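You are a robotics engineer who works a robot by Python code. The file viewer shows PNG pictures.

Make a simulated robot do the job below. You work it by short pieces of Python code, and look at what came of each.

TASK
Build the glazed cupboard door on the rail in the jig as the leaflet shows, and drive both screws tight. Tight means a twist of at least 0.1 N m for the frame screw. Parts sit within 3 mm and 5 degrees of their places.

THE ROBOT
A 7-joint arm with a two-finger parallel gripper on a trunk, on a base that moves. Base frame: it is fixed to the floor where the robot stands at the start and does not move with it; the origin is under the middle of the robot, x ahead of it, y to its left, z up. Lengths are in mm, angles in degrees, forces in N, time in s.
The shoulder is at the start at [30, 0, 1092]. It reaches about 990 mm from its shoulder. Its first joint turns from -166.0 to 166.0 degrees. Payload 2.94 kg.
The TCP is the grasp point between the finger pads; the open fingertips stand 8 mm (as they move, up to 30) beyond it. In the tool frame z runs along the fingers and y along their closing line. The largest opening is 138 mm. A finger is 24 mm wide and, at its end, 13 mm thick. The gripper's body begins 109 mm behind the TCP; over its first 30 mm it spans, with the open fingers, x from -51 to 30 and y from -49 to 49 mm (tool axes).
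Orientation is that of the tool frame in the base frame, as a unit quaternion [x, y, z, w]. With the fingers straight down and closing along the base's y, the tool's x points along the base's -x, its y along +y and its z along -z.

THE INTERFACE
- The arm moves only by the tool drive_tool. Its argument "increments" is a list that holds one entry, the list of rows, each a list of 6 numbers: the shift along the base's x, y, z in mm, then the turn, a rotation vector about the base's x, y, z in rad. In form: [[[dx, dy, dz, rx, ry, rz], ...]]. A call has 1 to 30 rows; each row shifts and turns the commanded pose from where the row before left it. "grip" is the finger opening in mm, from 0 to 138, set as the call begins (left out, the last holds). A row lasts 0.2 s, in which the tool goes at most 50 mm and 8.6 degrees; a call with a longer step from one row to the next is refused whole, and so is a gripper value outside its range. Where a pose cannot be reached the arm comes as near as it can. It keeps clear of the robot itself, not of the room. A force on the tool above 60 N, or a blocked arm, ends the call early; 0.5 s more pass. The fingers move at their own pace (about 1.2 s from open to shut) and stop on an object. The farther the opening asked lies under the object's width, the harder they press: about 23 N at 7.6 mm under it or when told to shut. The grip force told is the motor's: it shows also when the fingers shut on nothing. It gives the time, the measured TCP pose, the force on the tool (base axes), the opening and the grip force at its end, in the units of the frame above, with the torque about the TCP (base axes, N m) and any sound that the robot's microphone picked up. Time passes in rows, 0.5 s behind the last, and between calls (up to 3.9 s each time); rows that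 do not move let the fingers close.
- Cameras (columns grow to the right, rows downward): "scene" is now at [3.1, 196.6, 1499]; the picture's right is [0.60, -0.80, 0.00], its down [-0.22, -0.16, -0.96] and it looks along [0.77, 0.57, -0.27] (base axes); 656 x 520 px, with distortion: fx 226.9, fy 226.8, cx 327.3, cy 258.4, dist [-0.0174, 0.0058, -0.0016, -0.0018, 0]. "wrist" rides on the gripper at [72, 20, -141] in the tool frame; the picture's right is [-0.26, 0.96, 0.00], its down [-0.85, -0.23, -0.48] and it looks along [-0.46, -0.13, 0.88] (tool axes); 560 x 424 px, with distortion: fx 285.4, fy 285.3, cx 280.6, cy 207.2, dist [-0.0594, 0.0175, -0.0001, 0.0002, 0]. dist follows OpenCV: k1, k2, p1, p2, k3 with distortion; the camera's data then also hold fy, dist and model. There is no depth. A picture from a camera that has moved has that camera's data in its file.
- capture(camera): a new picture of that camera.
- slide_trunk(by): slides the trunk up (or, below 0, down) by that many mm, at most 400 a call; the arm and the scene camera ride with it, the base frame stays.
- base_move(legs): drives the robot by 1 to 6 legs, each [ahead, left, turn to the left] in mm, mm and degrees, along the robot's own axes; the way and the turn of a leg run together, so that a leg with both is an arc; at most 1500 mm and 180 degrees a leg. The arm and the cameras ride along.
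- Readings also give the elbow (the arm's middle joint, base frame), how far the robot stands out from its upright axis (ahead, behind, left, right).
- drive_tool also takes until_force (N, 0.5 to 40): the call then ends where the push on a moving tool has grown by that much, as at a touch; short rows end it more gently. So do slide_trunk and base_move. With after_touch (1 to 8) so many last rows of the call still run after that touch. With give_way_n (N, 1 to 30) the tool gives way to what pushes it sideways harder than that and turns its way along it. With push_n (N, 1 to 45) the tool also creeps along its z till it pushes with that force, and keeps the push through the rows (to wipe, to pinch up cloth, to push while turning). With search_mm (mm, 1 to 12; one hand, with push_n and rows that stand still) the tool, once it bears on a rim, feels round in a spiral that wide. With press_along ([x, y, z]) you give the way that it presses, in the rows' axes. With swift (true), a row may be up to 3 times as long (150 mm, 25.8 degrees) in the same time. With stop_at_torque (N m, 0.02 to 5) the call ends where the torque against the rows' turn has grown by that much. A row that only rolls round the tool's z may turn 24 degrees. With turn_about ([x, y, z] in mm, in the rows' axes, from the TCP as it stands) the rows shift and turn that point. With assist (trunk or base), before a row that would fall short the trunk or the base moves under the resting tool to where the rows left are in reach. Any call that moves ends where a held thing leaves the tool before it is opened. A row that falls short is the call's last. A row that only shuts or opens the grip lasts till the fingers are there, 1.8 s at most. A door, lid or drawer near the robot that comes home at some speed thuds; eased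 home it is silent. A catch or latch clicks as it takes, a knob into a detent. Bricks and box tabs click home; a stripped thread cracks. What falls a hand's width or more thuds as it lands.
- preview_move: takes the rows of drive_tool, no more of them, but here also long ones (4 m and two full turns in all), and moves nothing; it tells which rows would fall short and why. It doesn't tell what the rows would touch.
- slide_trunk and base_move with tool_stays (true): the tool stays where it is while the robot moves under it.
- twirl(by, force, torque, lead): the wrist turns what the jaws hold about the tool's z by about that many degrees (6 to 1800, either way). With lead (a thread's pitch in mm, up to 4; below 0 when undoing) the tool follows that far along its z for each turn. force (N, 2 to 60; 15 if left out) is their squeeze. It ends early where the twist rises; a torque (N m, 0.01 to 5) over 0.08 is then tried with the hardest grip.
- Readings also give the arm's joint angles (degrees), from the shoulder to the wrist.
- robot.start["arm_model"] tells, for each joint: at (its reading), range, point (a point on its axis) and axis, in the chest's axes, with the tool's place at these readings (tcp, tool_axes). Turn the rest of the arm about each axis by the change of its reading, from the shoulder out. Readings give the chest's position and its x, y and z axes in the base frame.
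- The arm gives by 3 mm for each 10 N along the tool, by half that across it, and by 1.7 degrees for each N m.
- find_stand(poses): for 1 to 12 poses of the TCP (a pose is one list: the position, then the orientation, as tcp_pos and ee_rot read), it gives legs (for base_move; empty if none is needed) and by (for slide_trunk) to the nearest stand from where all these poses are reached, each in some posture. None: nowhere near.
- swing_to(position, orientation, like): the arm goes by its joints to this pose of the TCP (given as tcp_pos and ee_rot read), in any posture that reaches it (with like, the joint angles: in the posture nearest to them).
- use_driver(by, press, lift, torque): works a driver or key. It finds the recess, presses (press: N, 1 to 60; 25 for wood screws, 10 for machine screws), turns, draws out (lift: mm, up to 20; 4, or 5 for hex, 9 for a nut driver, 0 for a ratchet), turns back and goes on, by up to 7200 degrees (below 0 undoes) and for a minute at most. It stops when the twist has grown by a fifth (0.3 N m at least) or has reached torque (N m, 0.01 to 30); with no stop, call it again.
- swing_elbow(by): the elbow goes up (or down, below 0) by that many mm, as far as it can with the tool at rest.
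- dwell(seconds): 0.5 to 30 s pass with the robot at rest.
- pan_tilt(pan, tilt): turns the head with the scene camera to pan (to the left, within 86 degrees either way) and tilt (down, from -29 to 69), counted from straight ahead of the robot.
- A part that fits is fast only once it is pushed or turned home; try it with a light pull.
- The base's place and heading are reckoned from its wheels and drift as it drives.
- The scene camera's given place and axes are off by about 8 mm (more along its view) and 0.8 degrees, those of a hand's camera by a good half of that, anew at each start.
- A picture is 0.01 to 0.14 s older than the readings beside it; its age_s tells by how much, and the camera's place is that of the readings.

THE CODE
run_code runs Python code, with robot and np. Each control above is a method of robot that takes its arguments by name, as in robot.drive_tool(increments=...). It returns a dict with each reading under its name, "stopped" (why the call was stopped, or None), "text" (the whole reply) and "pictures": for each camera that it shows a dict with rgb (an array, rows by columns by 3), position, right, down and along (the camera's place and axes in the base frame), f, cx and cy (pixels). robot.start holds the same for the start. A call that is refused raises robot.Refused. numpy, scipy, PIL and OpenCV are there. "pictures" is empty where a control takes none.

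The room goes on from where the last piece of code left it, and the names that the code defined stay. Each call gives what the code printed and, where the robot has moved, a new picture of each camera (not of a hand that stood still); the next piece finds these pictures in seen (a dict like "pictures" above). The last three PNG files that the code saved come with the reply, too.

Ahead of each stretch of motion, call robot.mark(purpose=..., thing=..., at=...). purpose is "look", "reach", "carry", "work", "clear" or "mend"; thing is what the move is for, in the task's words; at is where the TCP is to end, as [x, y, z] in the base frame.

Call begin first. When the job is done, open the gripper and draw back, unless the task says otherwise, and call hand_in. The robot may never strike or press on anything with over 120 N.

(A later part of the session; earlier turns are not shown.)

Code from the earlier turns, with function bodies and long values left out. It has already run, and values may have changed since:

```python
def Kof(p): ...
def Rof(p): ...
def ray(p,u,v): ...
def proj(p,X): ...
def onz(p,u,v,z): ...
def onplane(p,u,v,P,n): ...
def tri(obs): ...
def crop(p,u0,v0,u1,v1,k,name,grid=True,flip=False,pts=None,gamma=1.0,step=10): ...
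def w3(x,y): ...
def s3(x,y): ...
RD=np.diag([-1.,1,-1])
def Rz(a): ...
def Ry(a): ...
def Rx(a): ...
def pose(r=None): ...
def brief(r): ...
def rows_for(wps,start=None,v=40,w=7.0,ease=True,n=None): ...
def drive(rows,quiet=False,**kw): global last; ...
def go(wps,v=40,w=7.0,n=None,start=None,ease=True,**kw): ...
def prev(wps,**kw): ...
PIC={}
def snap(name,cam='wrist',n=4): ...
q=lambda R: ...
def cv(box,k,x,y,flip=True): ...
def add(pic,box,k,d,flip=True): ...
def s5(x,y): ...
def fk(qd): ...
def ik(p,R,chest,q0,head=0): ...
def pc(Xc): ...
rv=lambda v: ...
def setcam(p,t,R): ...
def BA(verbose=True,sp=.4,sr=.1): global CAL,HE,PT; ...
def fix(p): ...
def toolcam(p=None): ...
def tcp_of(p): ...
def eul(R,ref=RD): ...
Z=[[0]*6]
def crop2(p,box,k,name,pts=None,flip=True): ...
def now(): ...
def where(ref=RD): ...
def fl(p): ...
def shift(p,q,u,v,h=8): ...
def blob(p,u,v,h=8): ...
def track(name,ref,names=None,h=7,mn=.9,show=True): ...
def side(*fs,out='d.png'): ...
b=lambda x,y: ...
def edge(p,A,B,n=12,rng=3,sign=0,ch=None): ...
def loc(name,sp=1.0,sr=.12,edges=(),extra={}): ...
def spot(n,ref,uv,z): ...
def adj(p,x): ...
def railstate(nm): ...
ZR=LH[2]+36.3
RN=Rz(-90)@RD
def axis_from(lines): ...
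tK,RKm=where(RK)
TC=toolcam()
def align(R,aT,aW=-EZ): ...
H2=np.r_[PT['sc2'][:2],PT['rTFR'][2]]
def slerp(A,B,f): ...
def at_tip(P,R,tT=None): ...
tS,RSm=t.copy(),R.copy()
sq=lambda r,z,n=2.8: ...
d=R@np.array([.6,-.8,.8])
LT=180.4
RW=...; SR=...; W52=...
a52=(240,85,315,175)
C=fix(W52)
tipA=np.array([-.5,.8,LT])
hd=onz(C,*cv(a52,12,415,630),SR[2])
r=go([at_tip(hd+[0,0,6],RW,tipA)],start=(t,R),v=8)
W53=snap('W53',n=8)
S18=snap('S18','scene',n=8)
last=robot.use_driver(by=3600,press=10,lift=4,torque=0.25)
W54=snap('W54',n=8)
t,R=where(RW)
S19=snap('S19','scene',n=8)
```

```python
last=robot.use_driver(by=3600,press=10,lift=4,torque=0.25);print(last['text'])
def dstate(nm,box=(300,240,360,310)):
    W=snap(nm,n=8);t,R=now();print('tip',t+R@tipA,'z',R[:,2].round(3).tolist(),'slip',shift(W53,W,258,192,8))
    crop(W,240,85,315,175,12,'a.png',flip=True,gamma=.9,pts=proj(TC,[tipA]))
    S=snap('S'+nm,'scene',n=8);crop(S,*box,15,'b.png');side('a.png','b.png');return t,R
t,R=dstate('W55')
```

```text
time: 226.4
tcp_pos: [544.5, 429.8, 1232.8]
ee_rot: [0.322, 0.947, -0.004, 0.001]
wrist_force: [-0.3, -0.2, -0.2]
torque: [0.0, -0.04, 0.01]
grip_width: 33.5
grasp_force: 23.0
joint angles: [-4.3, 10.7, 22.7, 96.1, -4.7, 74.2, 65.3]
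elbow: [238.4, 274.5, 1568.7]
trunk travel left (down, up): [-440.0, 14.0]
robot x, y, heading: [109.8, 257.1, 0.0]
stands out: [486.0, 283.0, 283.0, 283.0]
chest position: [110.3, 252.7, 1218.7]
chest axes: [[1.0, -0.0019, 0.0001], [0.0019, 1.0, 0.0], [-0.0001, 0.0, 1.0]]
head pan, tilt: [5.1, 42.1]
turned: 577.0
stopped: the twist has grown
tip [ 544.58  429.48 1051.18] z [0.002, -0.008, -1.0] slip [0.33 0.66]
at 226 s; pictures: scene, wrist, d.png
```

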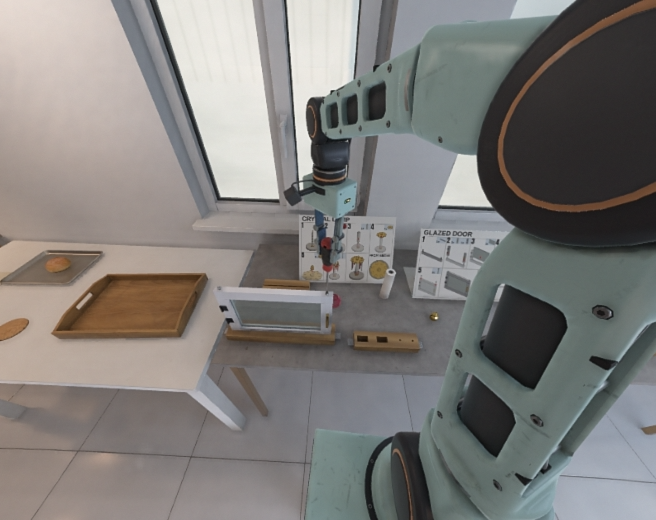

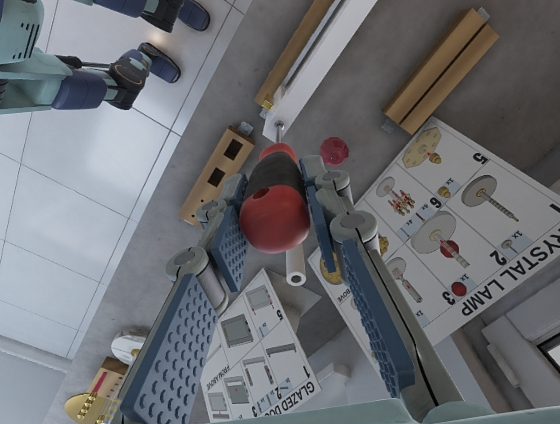

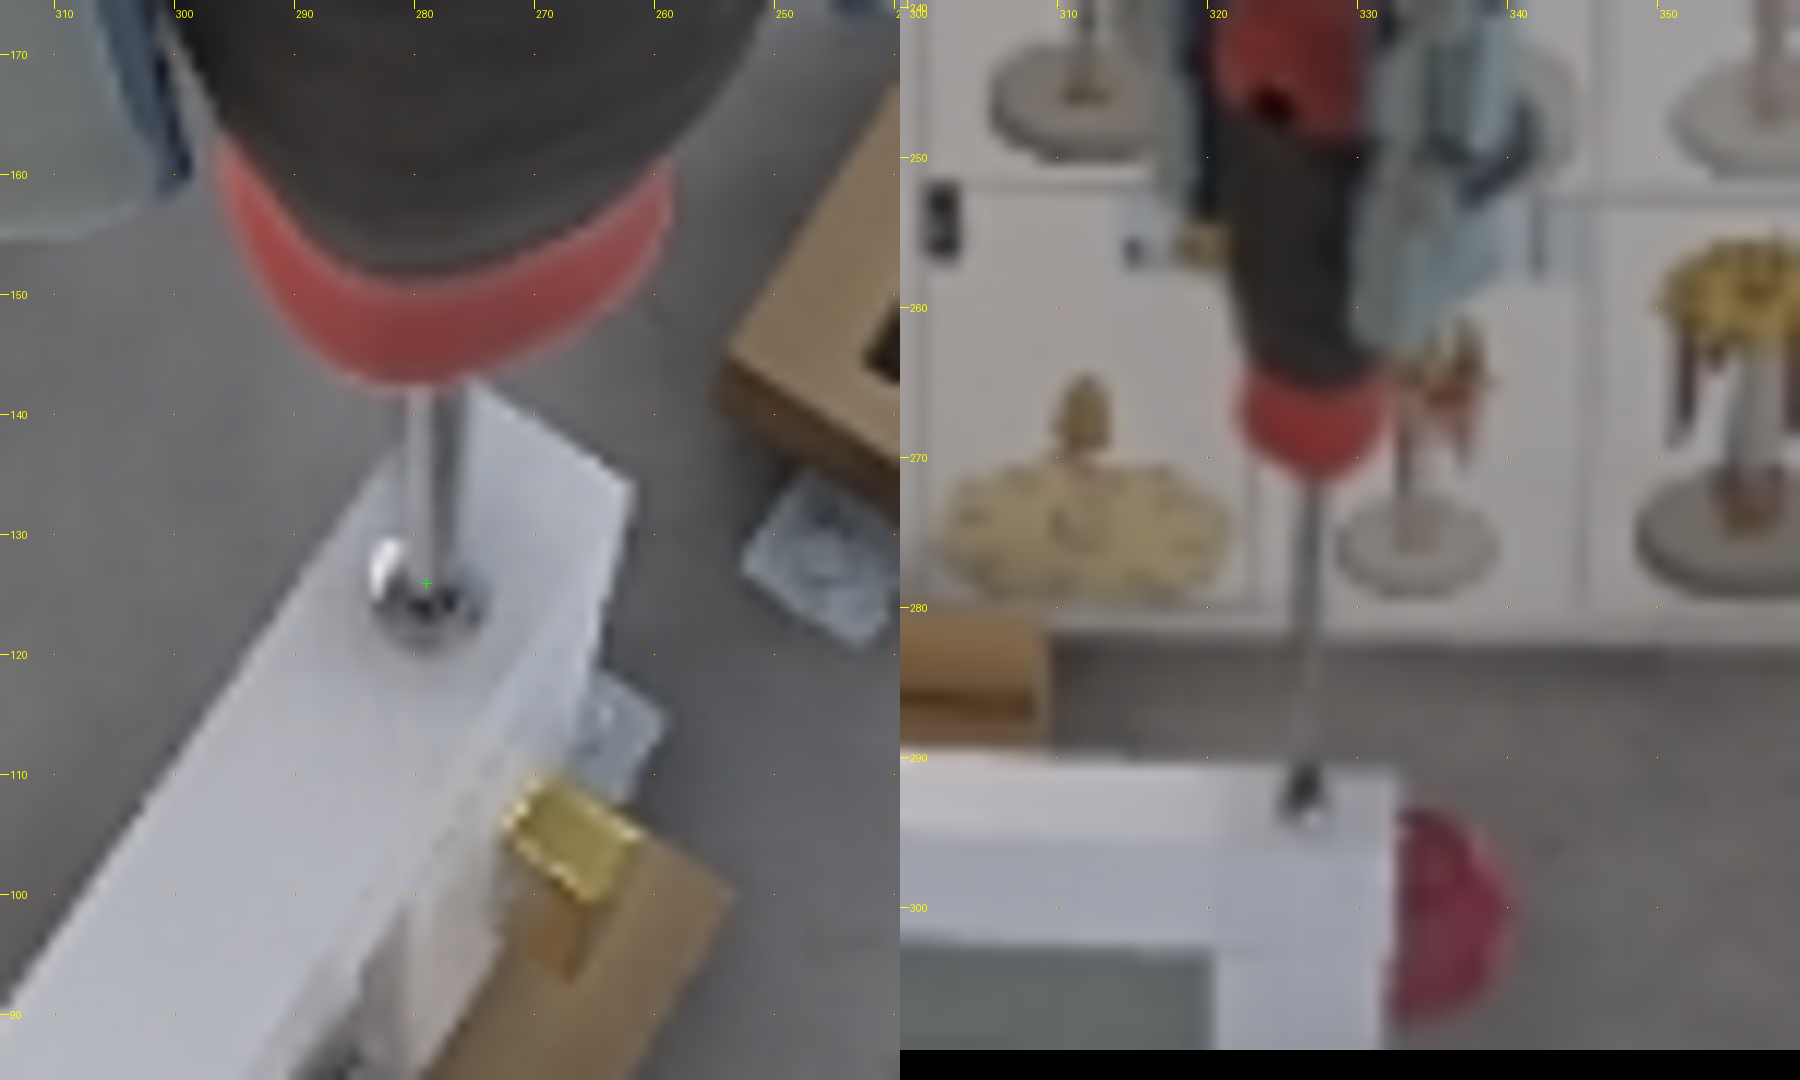

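```python
SL=np.array([525.3,753.2,ZR+8.5]);RW2=Rz(0)@RD
tipA=np.array([.2,.6,LT])
wps=[(t+[0,0,14],R),(t+[-2,25,30],R),(SL+[1,-20,LT+20],RW2),(SL+[0,0,LT+14],RW2)]
prev(wps,start=(t,R))
prev(wps+[(SL+[0,0,LT+5],Rx(-2)@Ry(2)@RW2)],start=(t,R))
prev(wps+[(SL+[0,0,LT+5],Rx(-3)@Ry(3)@RW2),(SL+[20,20,LT+5],Rx(-3)@Ry(3)@RW2)],start=(t,R))
print(ik(SL+[0,0,LT+5],RW2,np.array(last['chest position']),last['joint angles']))
print(ik(SL+[7,7,LT+5],Rx(-2.1)@Ry(2.1)@RW2,np.array(last['chest position']),last['joint angles']))
```

```text
every row is in reach
every row is in reach
would fall short: row 10, 11 (row 10: joint 6 at its end (1 is at the shoulder); short by 8.0 mm and 2.0 degrees; no clear posture reaches the last pose from here; it does with the base 71.0 mm ahead and 71.0 to the left; it does with the tool turned by [30.0, 0.0, -2.0] degrees about the base axes; with assist the robot looks for a place from which the rows are in reach)
(array([-45.42,  48.8 ,  22.28,  34.28, -16.78,  98.75,  57.9 ]), np.float64(0.0009841585475502414), array([ 335.81,  469.57, 1432.02]))
(array([-51.4 ,  60.01,   7.21,  11.02,  -6.17, 111.36,  53.05]), np.float64(5.277400252725644), array([ 342.02,  512.3 , 1369.3 ]))
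at 226 s; pictures: scene, wrist
```

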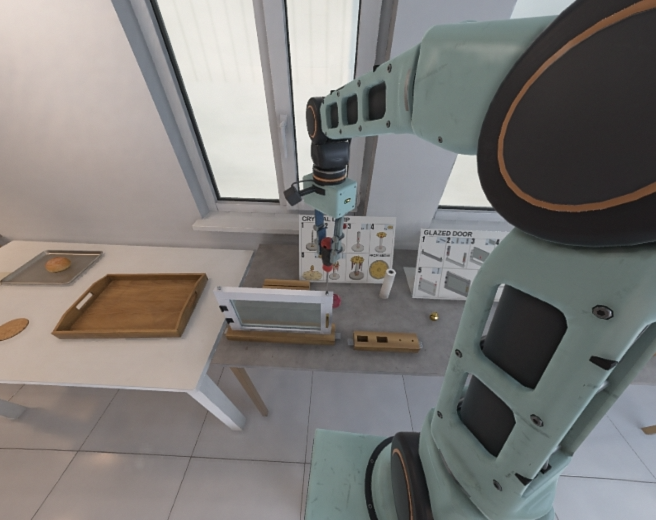

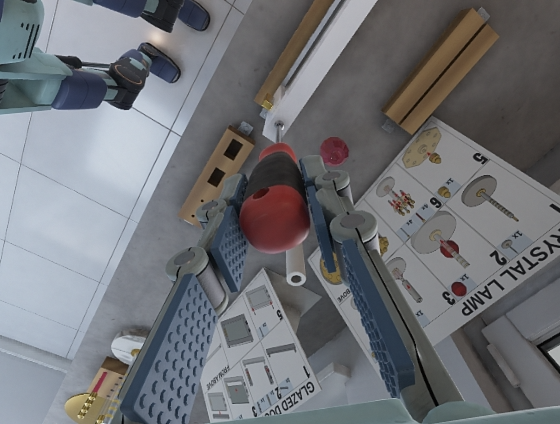

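```python
RW2=Rz(20)@RD
wps=[(t+[0,0,14],R),(t+[-2,25,28],R),(SL+[1,-20,LT+19],RW2),(SL+[0,0,LT+15],RW2)]
robot.mark(purpose="carry",thing="screwdriver",at=fl(SL+[0,0,LT+6]))
rows=[[0,0,6,0,0,0],[0,0,8,0,0,0]]+rows_for(wps[1:],start=wps[0],v=32)
r=drive(rows)
t,R=dstate('W56',(185,235,245,305));W56=PIC['W56']
uv=proj(fix(W56),[SL,np.r_[hd[:2],ZR+3.7]]);print(uv)
crop(W56,0,0,330,200,5,'c.png',flip=True,gamma=.9,pts=uv)
```

```text
{'time': 229.7, 'tcp_pos': [526.0, 754.4, 1255.7], 'ee_rot': [-0.174, 0.985, -0.001, 0.002], 'wrist_force': [-1.0, 0.1, -0.9], 'torque': [0.0, -0.04, -0.01], 'grip_width': 33.5, 'grasp_force': 22.9, 'joint angles': [-44.0, 51.0, 31.5, 30.1, -24.7, 102.3, 39.4], 'stopped': None}
  > joints allow a turn about the tool's z of: [140.0, -220.0]
tip [ 524.89  755.   1075.71] z [0.001, -0.0, -1.0] slip [0.1  0.74]
[[277.07 122.32]
 [  1.76 117.96]]
at 230 s; pictures: scene, wrist, d.png, c.png
```

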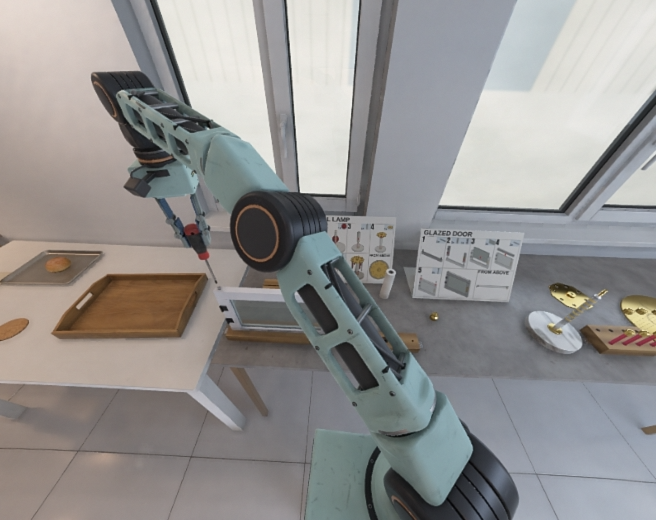

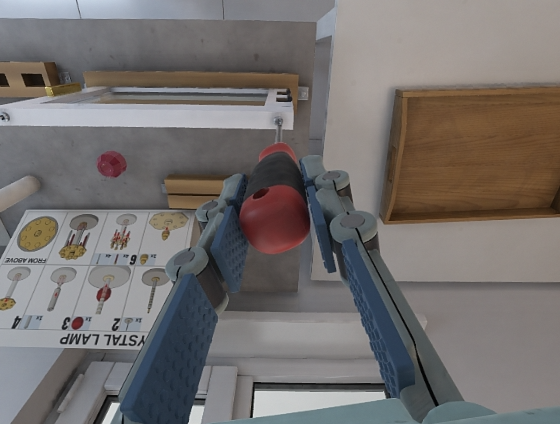

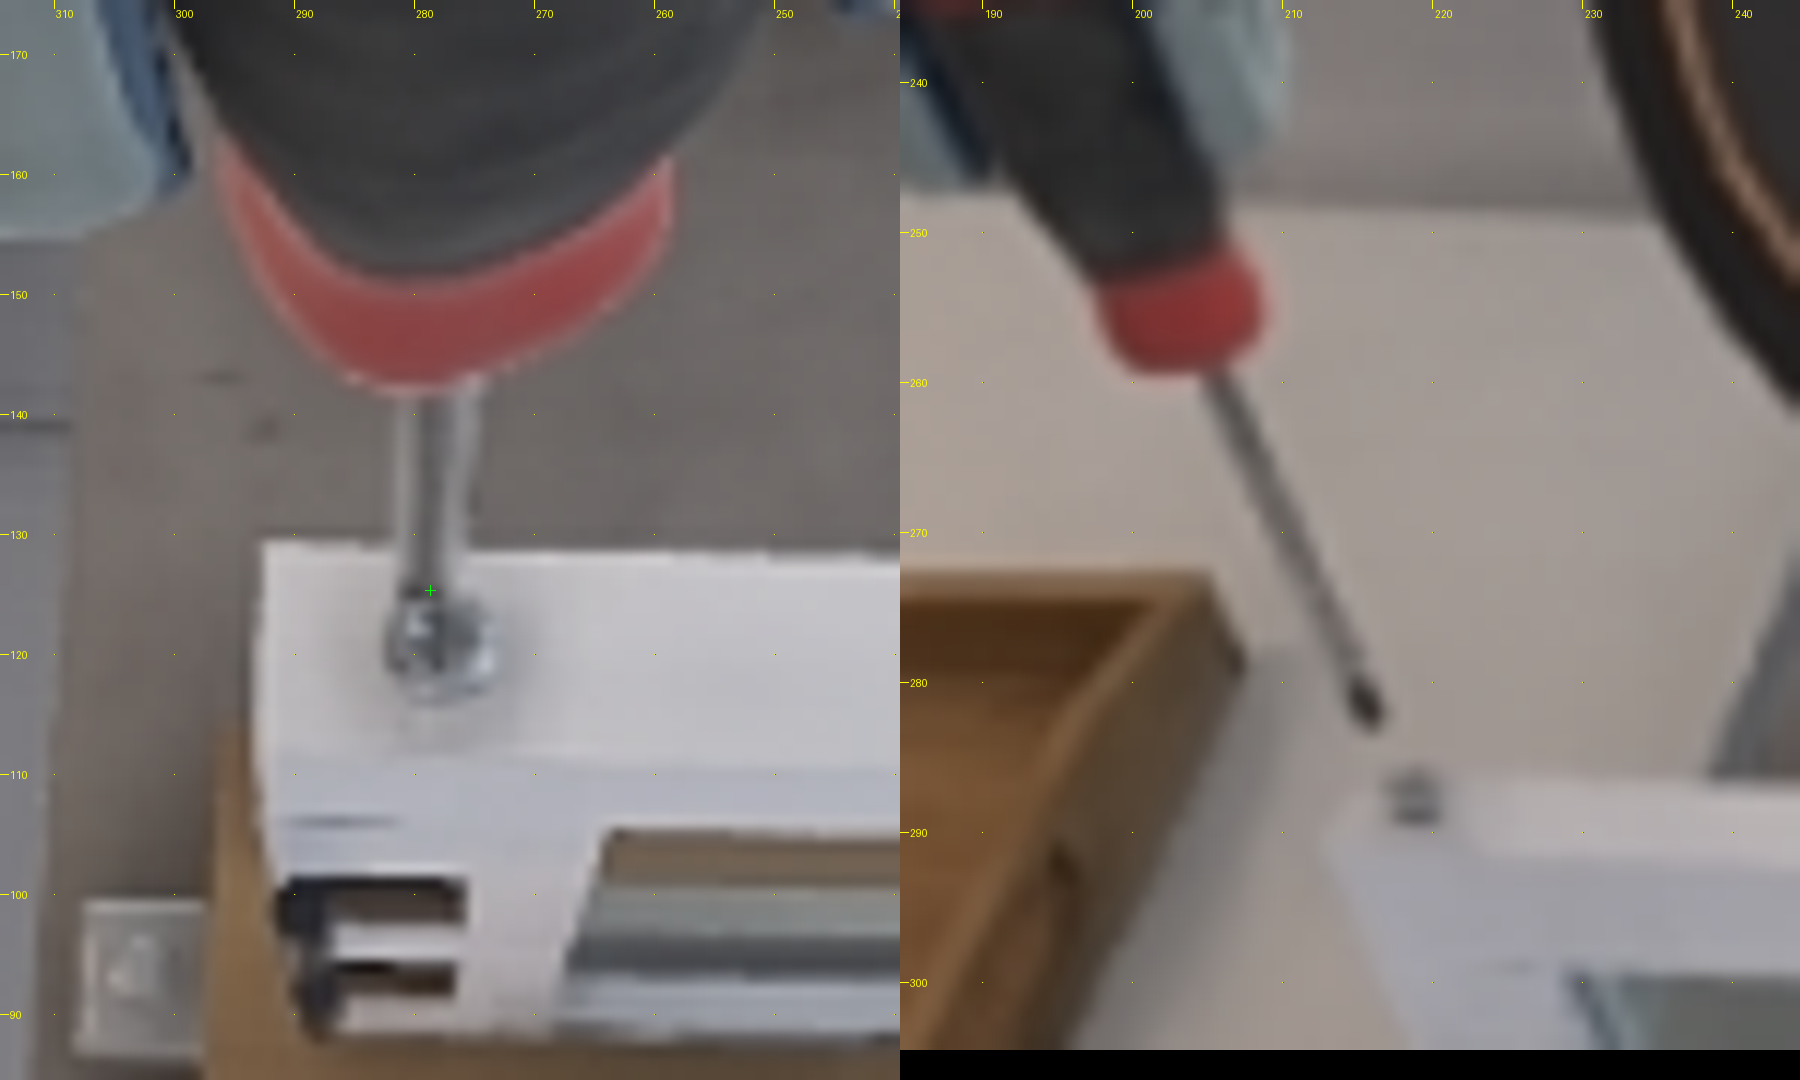

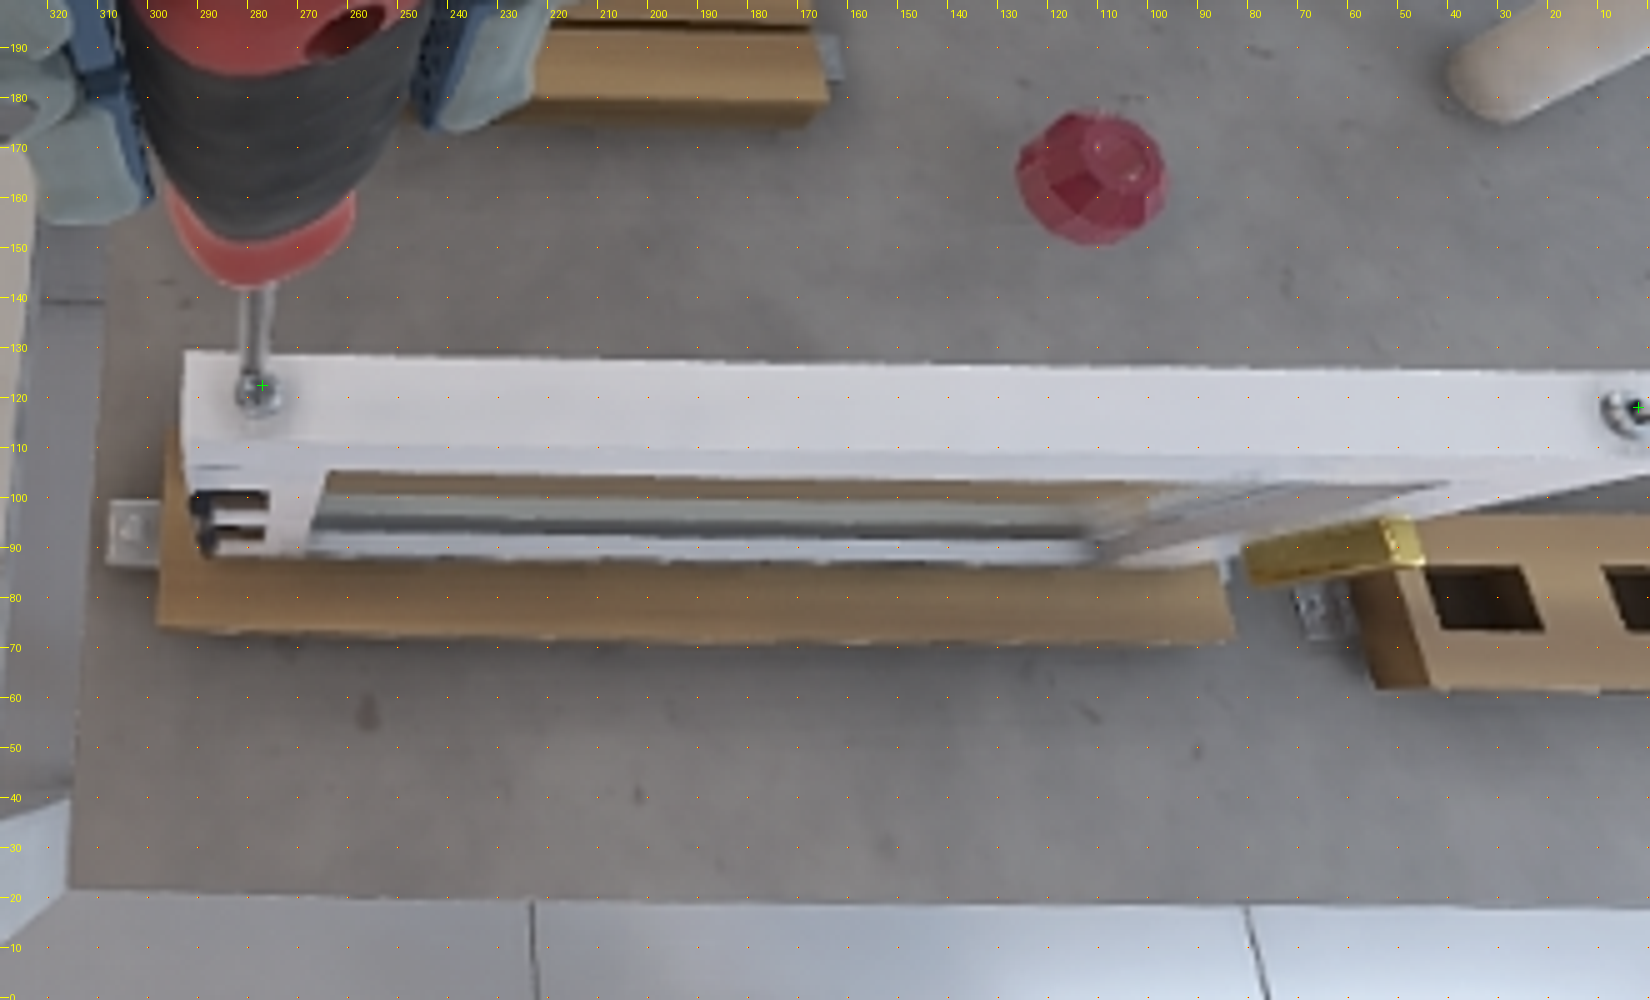

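```python
hdL=onz(fix(W56),*cv(a52,12,441,640),SL[2]);print(hdL,t+R@tipA)
robot.mark(purpose="work",thing="left frame screw",at=fl(hdL+[0,0,LT-8]))
r=go([at_tip(hdL+[0,0,6],RW2,tipA)],start=(t,R),v=8)
t,R=dstate('W57',(185,235,245,305))
```

```text
[ 523.95  753.86 1060.3 ] [ 524.89  755.   1075.71]
{'time': 230.5, 'tcp_pos': [525.2, 752.6, 1246.3], 'ee_rot': [-0.174, 0.985, -0.001, 0.001], 'wrist_force': [0.6, 0.0, -1.0], 'torque': [0.0, -0.01, 0.03], 'grip_width': 33.5, 'grasp_force': 22.9, 'joint angles': [-42.4, 49.3, 31.9, 35.5, -24.0, 99.0, 40.4], 'stopped': None}
  > joints allow a turn about the tool's z of: [140.0, -220.0]
tip [ 524.7   753.03 1064.55] z [0.001, 0.001, -1.0] slip [0.1  0.74]
at 231 s; pictures: scene, wrist, d.png
```

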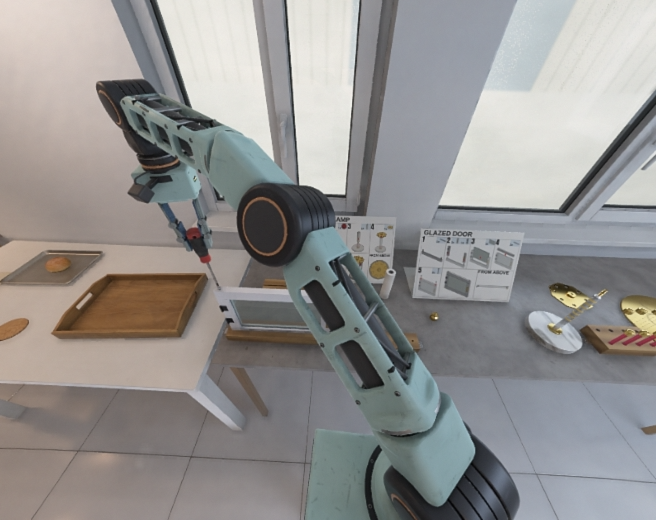

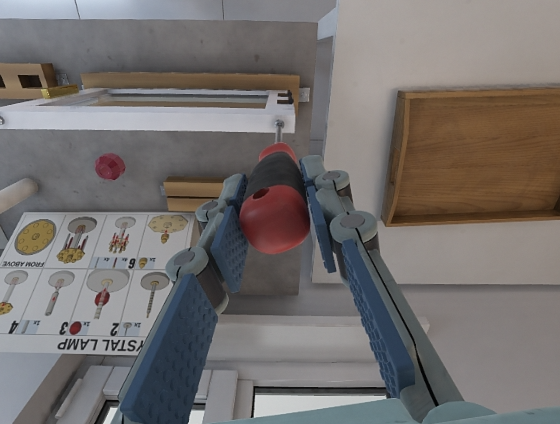

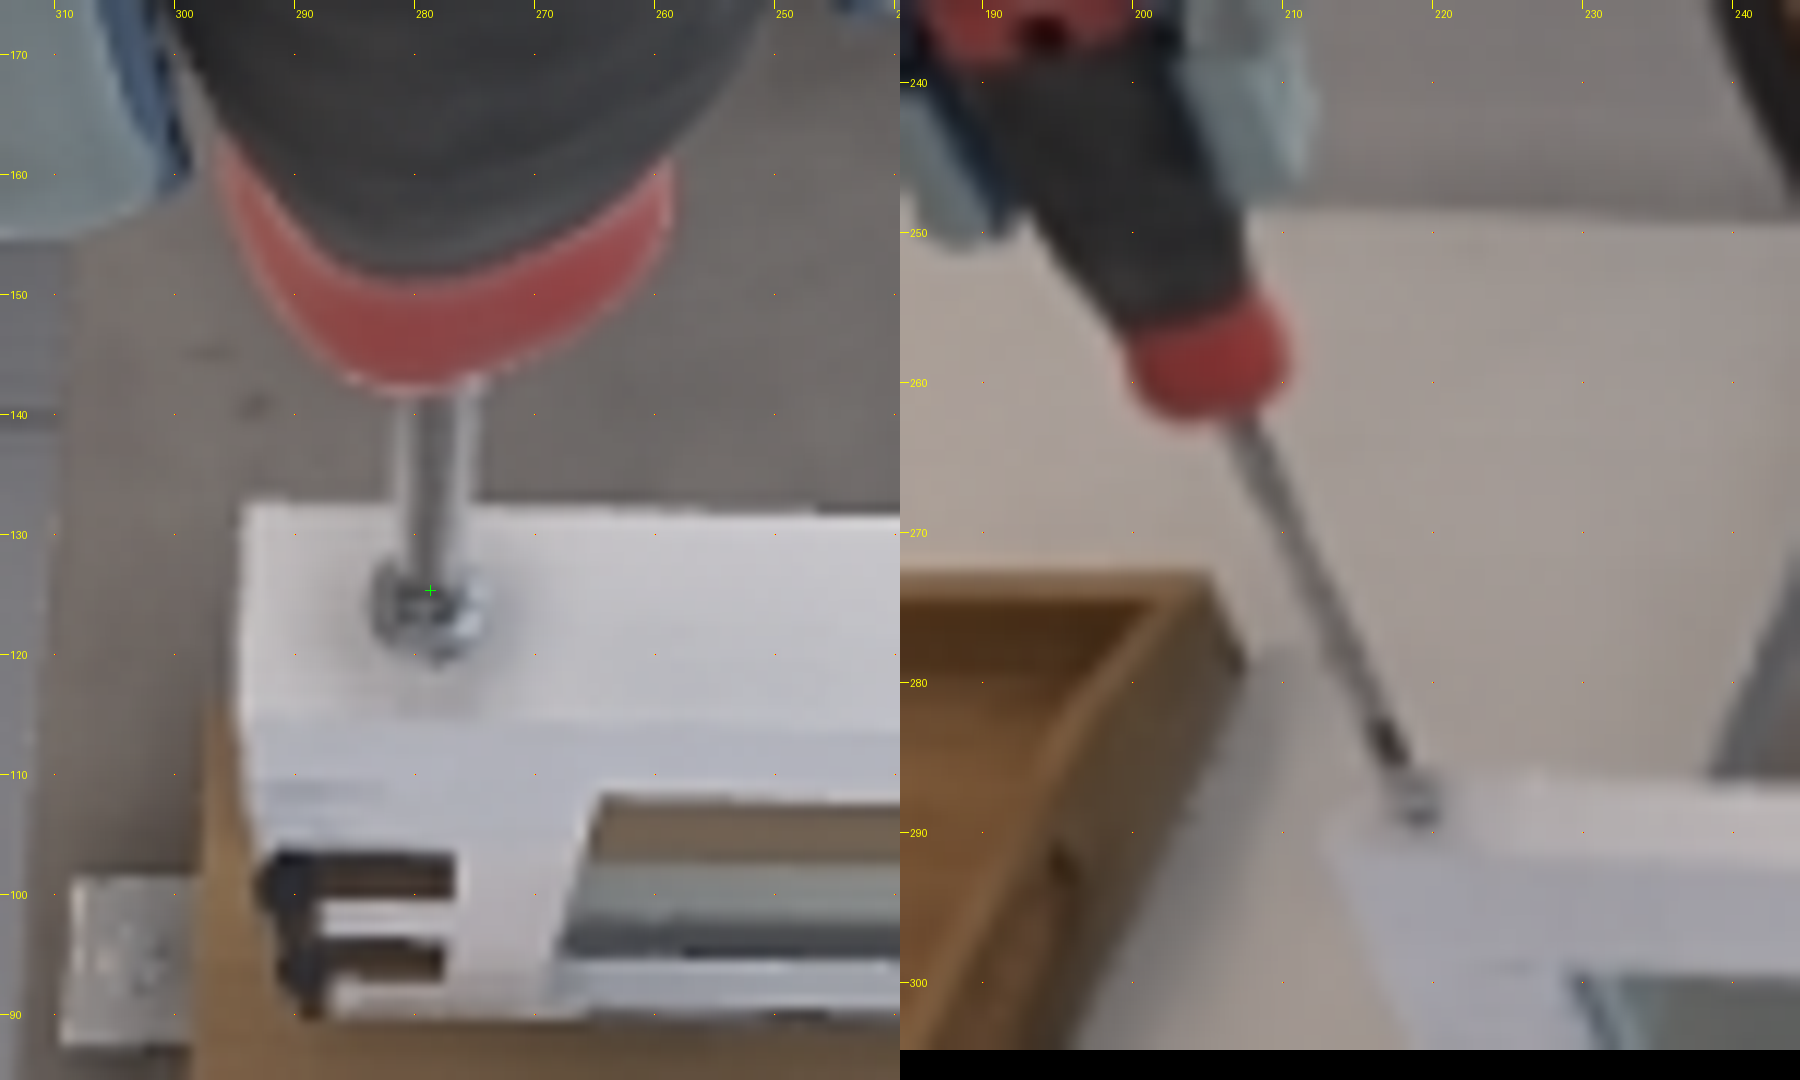

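```python
last=robot.use_driver(by=3600,press=10,lift=4,torque=0.25);print(last['text'])
t,R=dstate('W58',(185,235,245,305))
```

```text
time: 284.5
tcp_pos: [525.5, 753.9, 1239.2]
ee_rot: [0.669, 0.743, -0.005, -0.001]
wrist_force: [0.7, -0.3, -1.4]
torque: [0.02, -0.02, 0.01]
grip_width: 33.6
grasp_force: 22.8
joint angles: [-55.1, 48.1, -7.8, 35.1, 5.8, 97.6, 134.5]
elbow: [311.0, 486.6, 1435.9]
trunk travel left (down, up): [-440.0, 14.0]
robot x, y, heading: [109.8, 257.1, 0.0]
stands out: [465.0, 283.0, 601.0, 283.0]
chest position: [110.4, 252.7, 1218.8]
chest axes: [[1.0, -0.0019, 0.0], [0.0019, 1.0, 0.0001], [0.0, -0.0001, 1.0]]
head pan, tilt: [5.1, 42.1]
turned: 786.0
tip [ 523.45  751.94 1058.96] z [-0.006, -0.009, -1.0] slip [0.99 0.26]
at 285 s; pictures: scene, wrist, d.png
```

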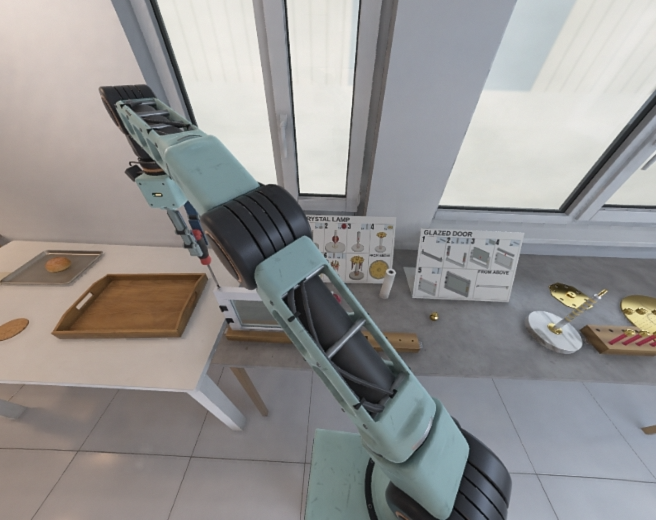

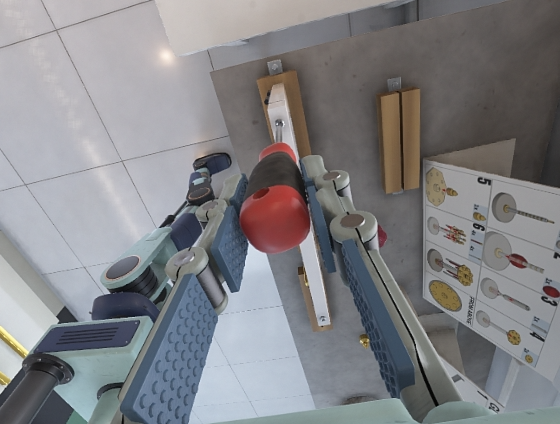

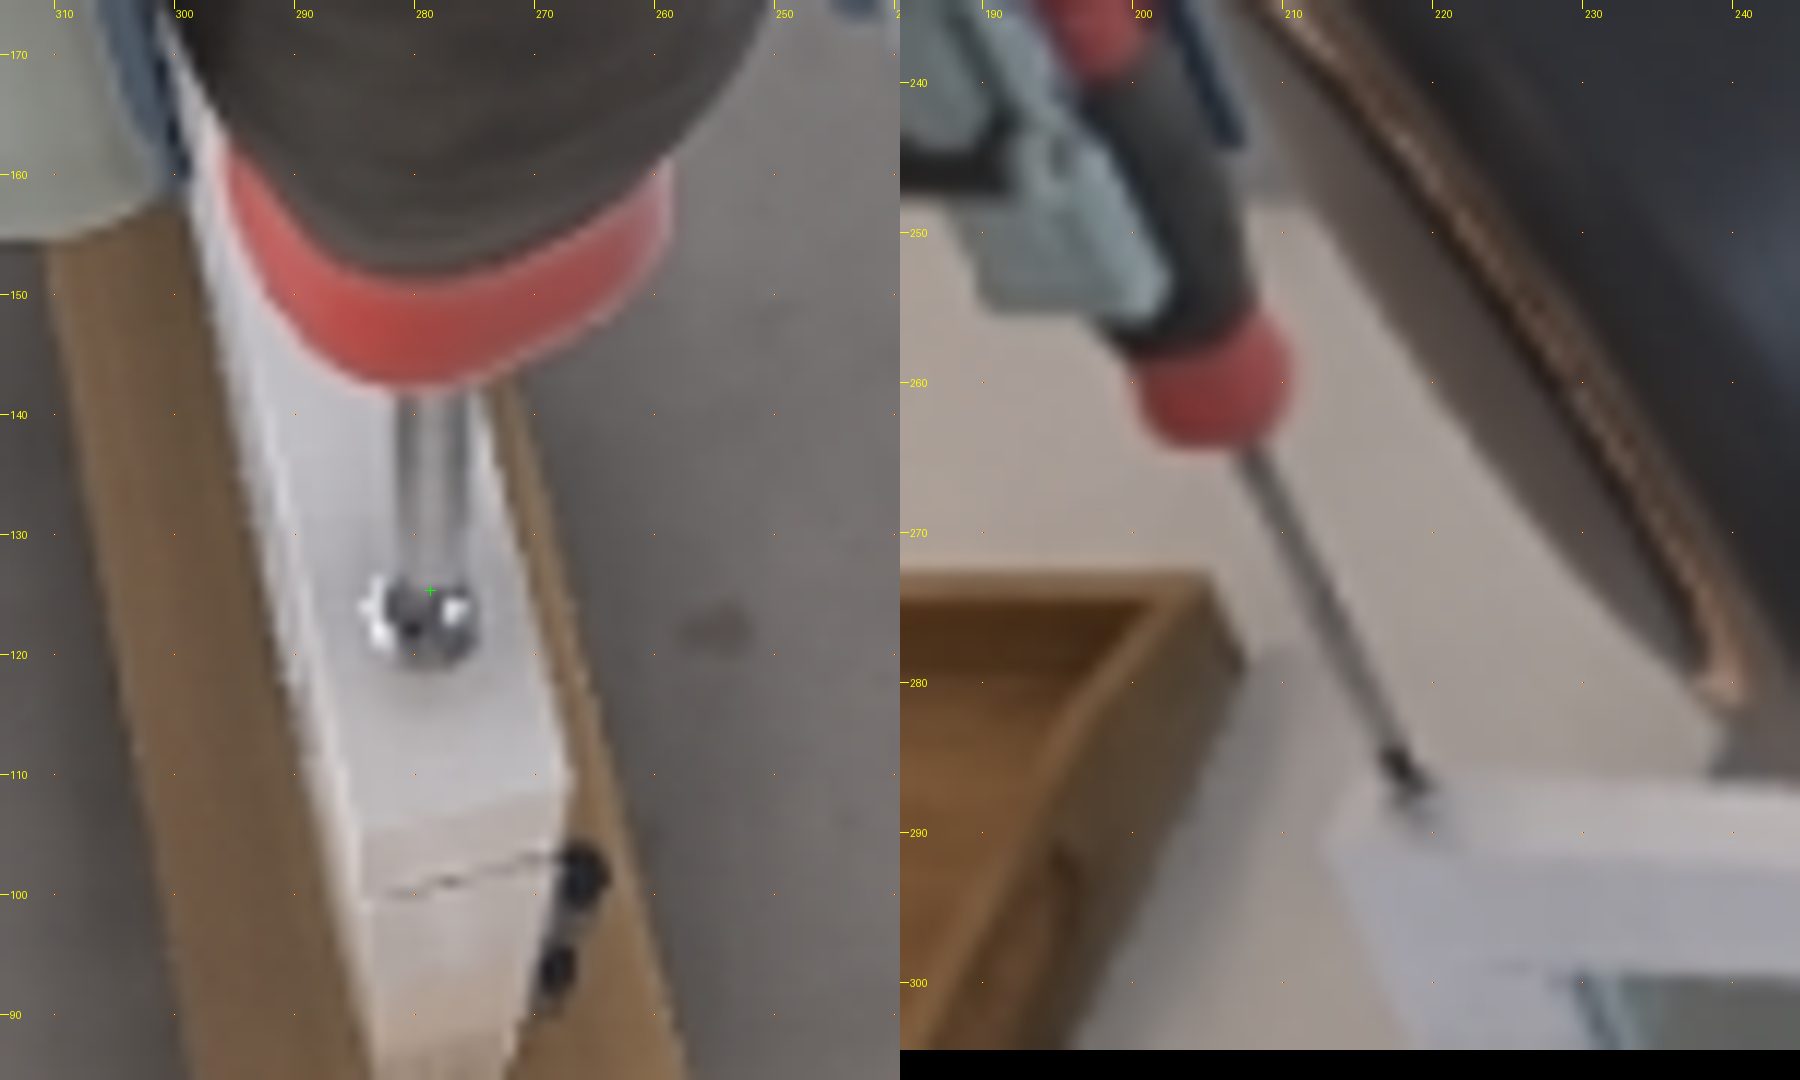

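```python
last=robot.use_driver(by=3600,press=10,lift=4,torque=0.25);print(last['text'])
t,R=dstate('W59',(185,235,245,305))
```

```text
time: 315.2
tcp_pos: [525.2, 752.4, 1231.8]
ee_rot: [-0.465, 0.885, 0.0, 0.006]
wrist_force: [-0.1, -0.6, 0.0]
torque: [-0.01, 0.01, -0.03]
grip_width: 33.6
grasp_force: 22.9
joint angles: [-49.8, 45.3, 7.2, 41.4, -5.4, 92.7, -0.9]
elbow: [317.4, 468.1, 1448.4]
trunk travel left (down, up): [-440.0, 14.0]
robot x, y, heading: [109.8, 257.1, 0.0]
stands out: [469.0, 283.0, 551.0, 283.0]
chest position: [110.4, 252.6, 1218.6]
chest axes: [[1.0, -0.0019, 0.0001], [0.0019, 1.0, 0.0002], [-0.0001, -0.0002, 1.0]]
head pan, tilt: [5.1, 42.1]
turned: 677.0
stopped: the twist has grown
tip [ 526.23  753.98 1052.66] z [0.012, 0.01, -1.0] slip [0.29 0.86]
at 315 s; pictures: scene, wrist, d.png
```

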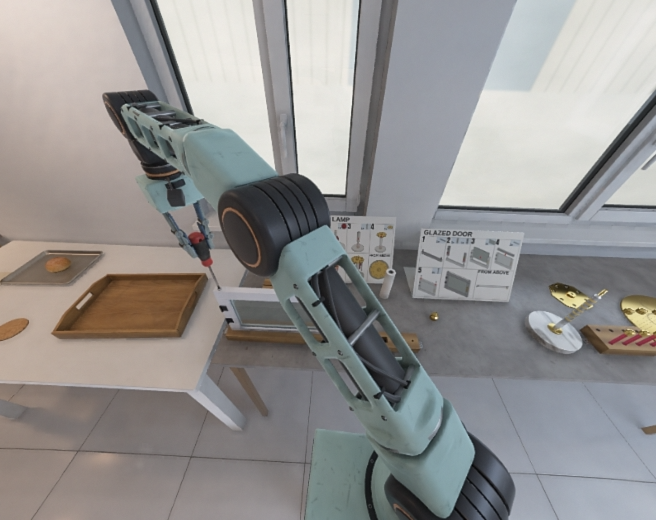

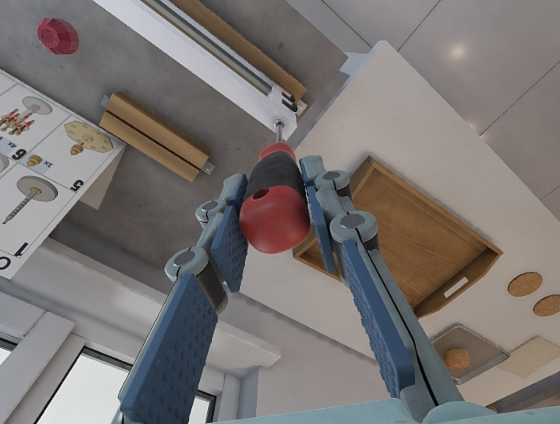

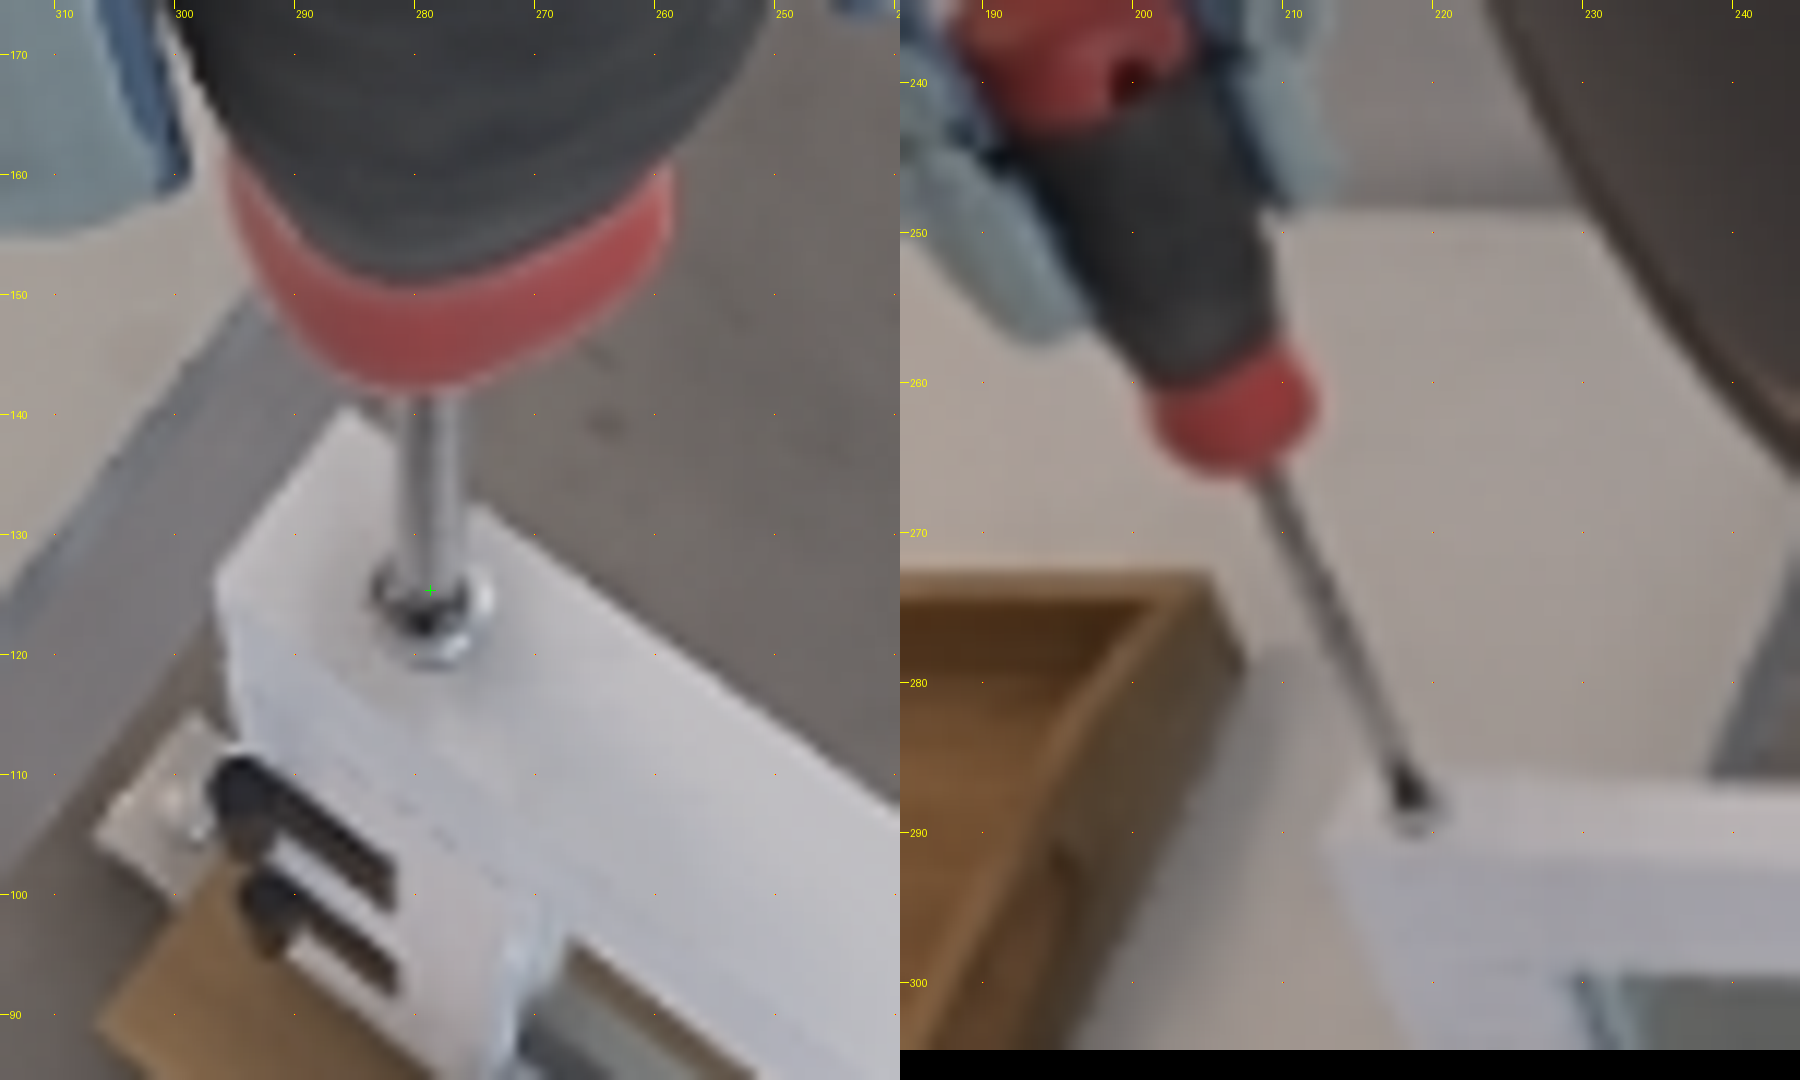

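```python
RB=Rz(-8)@RN
wps=[(t+[0,0,14],R),(t+[2,-30,26],R),([545,380,1258],Rz(-20)@RD),(H2+[0,70,LT+95],Rz(-85)@RD),at_tip(H2+[0,0,13],RB,tipA)]
rows=[[0,0,6,0,0,0],[0,0,8,0,0,0]]+rows_for(wps[1:],start=wps[0],v=40,w=8);print(len(rows))
print(robot.preview_move(increments=[rows])['text'])
prev(wps+[at_tip(H2-[0,0,23],RB,tipA),(tS,RSm),(tS+[0,0,40],RSm),(tK+[0,0,60],RKm),(tK,RKm)],start=(t,R),v=100,w=20)
robot.mark(purpose="carry",thing="screwdriver",at=fl(H2+[0,0,LT-23]))
r=drive(rows)
t,R=dstate('W60',(390,285,450,355));W60=PIC['W60'];print(proj(fix(W60),[H2]))
S20=PIC['SW60'];crop(S20,200,270,345,350,12,'s.png')
```

```text
25
every row is in reach
every row is in reach
{'time': 320.7, 'tcp_pos': [543.6, 118.4, 1019.7], 'ee_rot': [0.755, 0.656, 0.001, 0.001], 'wrist_force': [0.1, -1.3, 0.2], 'torque': [0.01, -0.01, 0.02], 'grip_width': 33.6, 'grasp_force': 23.3, 'joint angles': [-5.3, 25.7, -28.2, 116.6, 17.9, 41.8, 63.9], 'stopped': None}
  > joints allow a turn about the tool's z of: [150.0, -300.0]
tip [544.2  117.87 839.84] z [0.003, -0.002, -1.0] slip [-0.2   1.43]
[[278.4  124.29]]
at 321 s; pictures: scene, wrist, d.png, s.png
```

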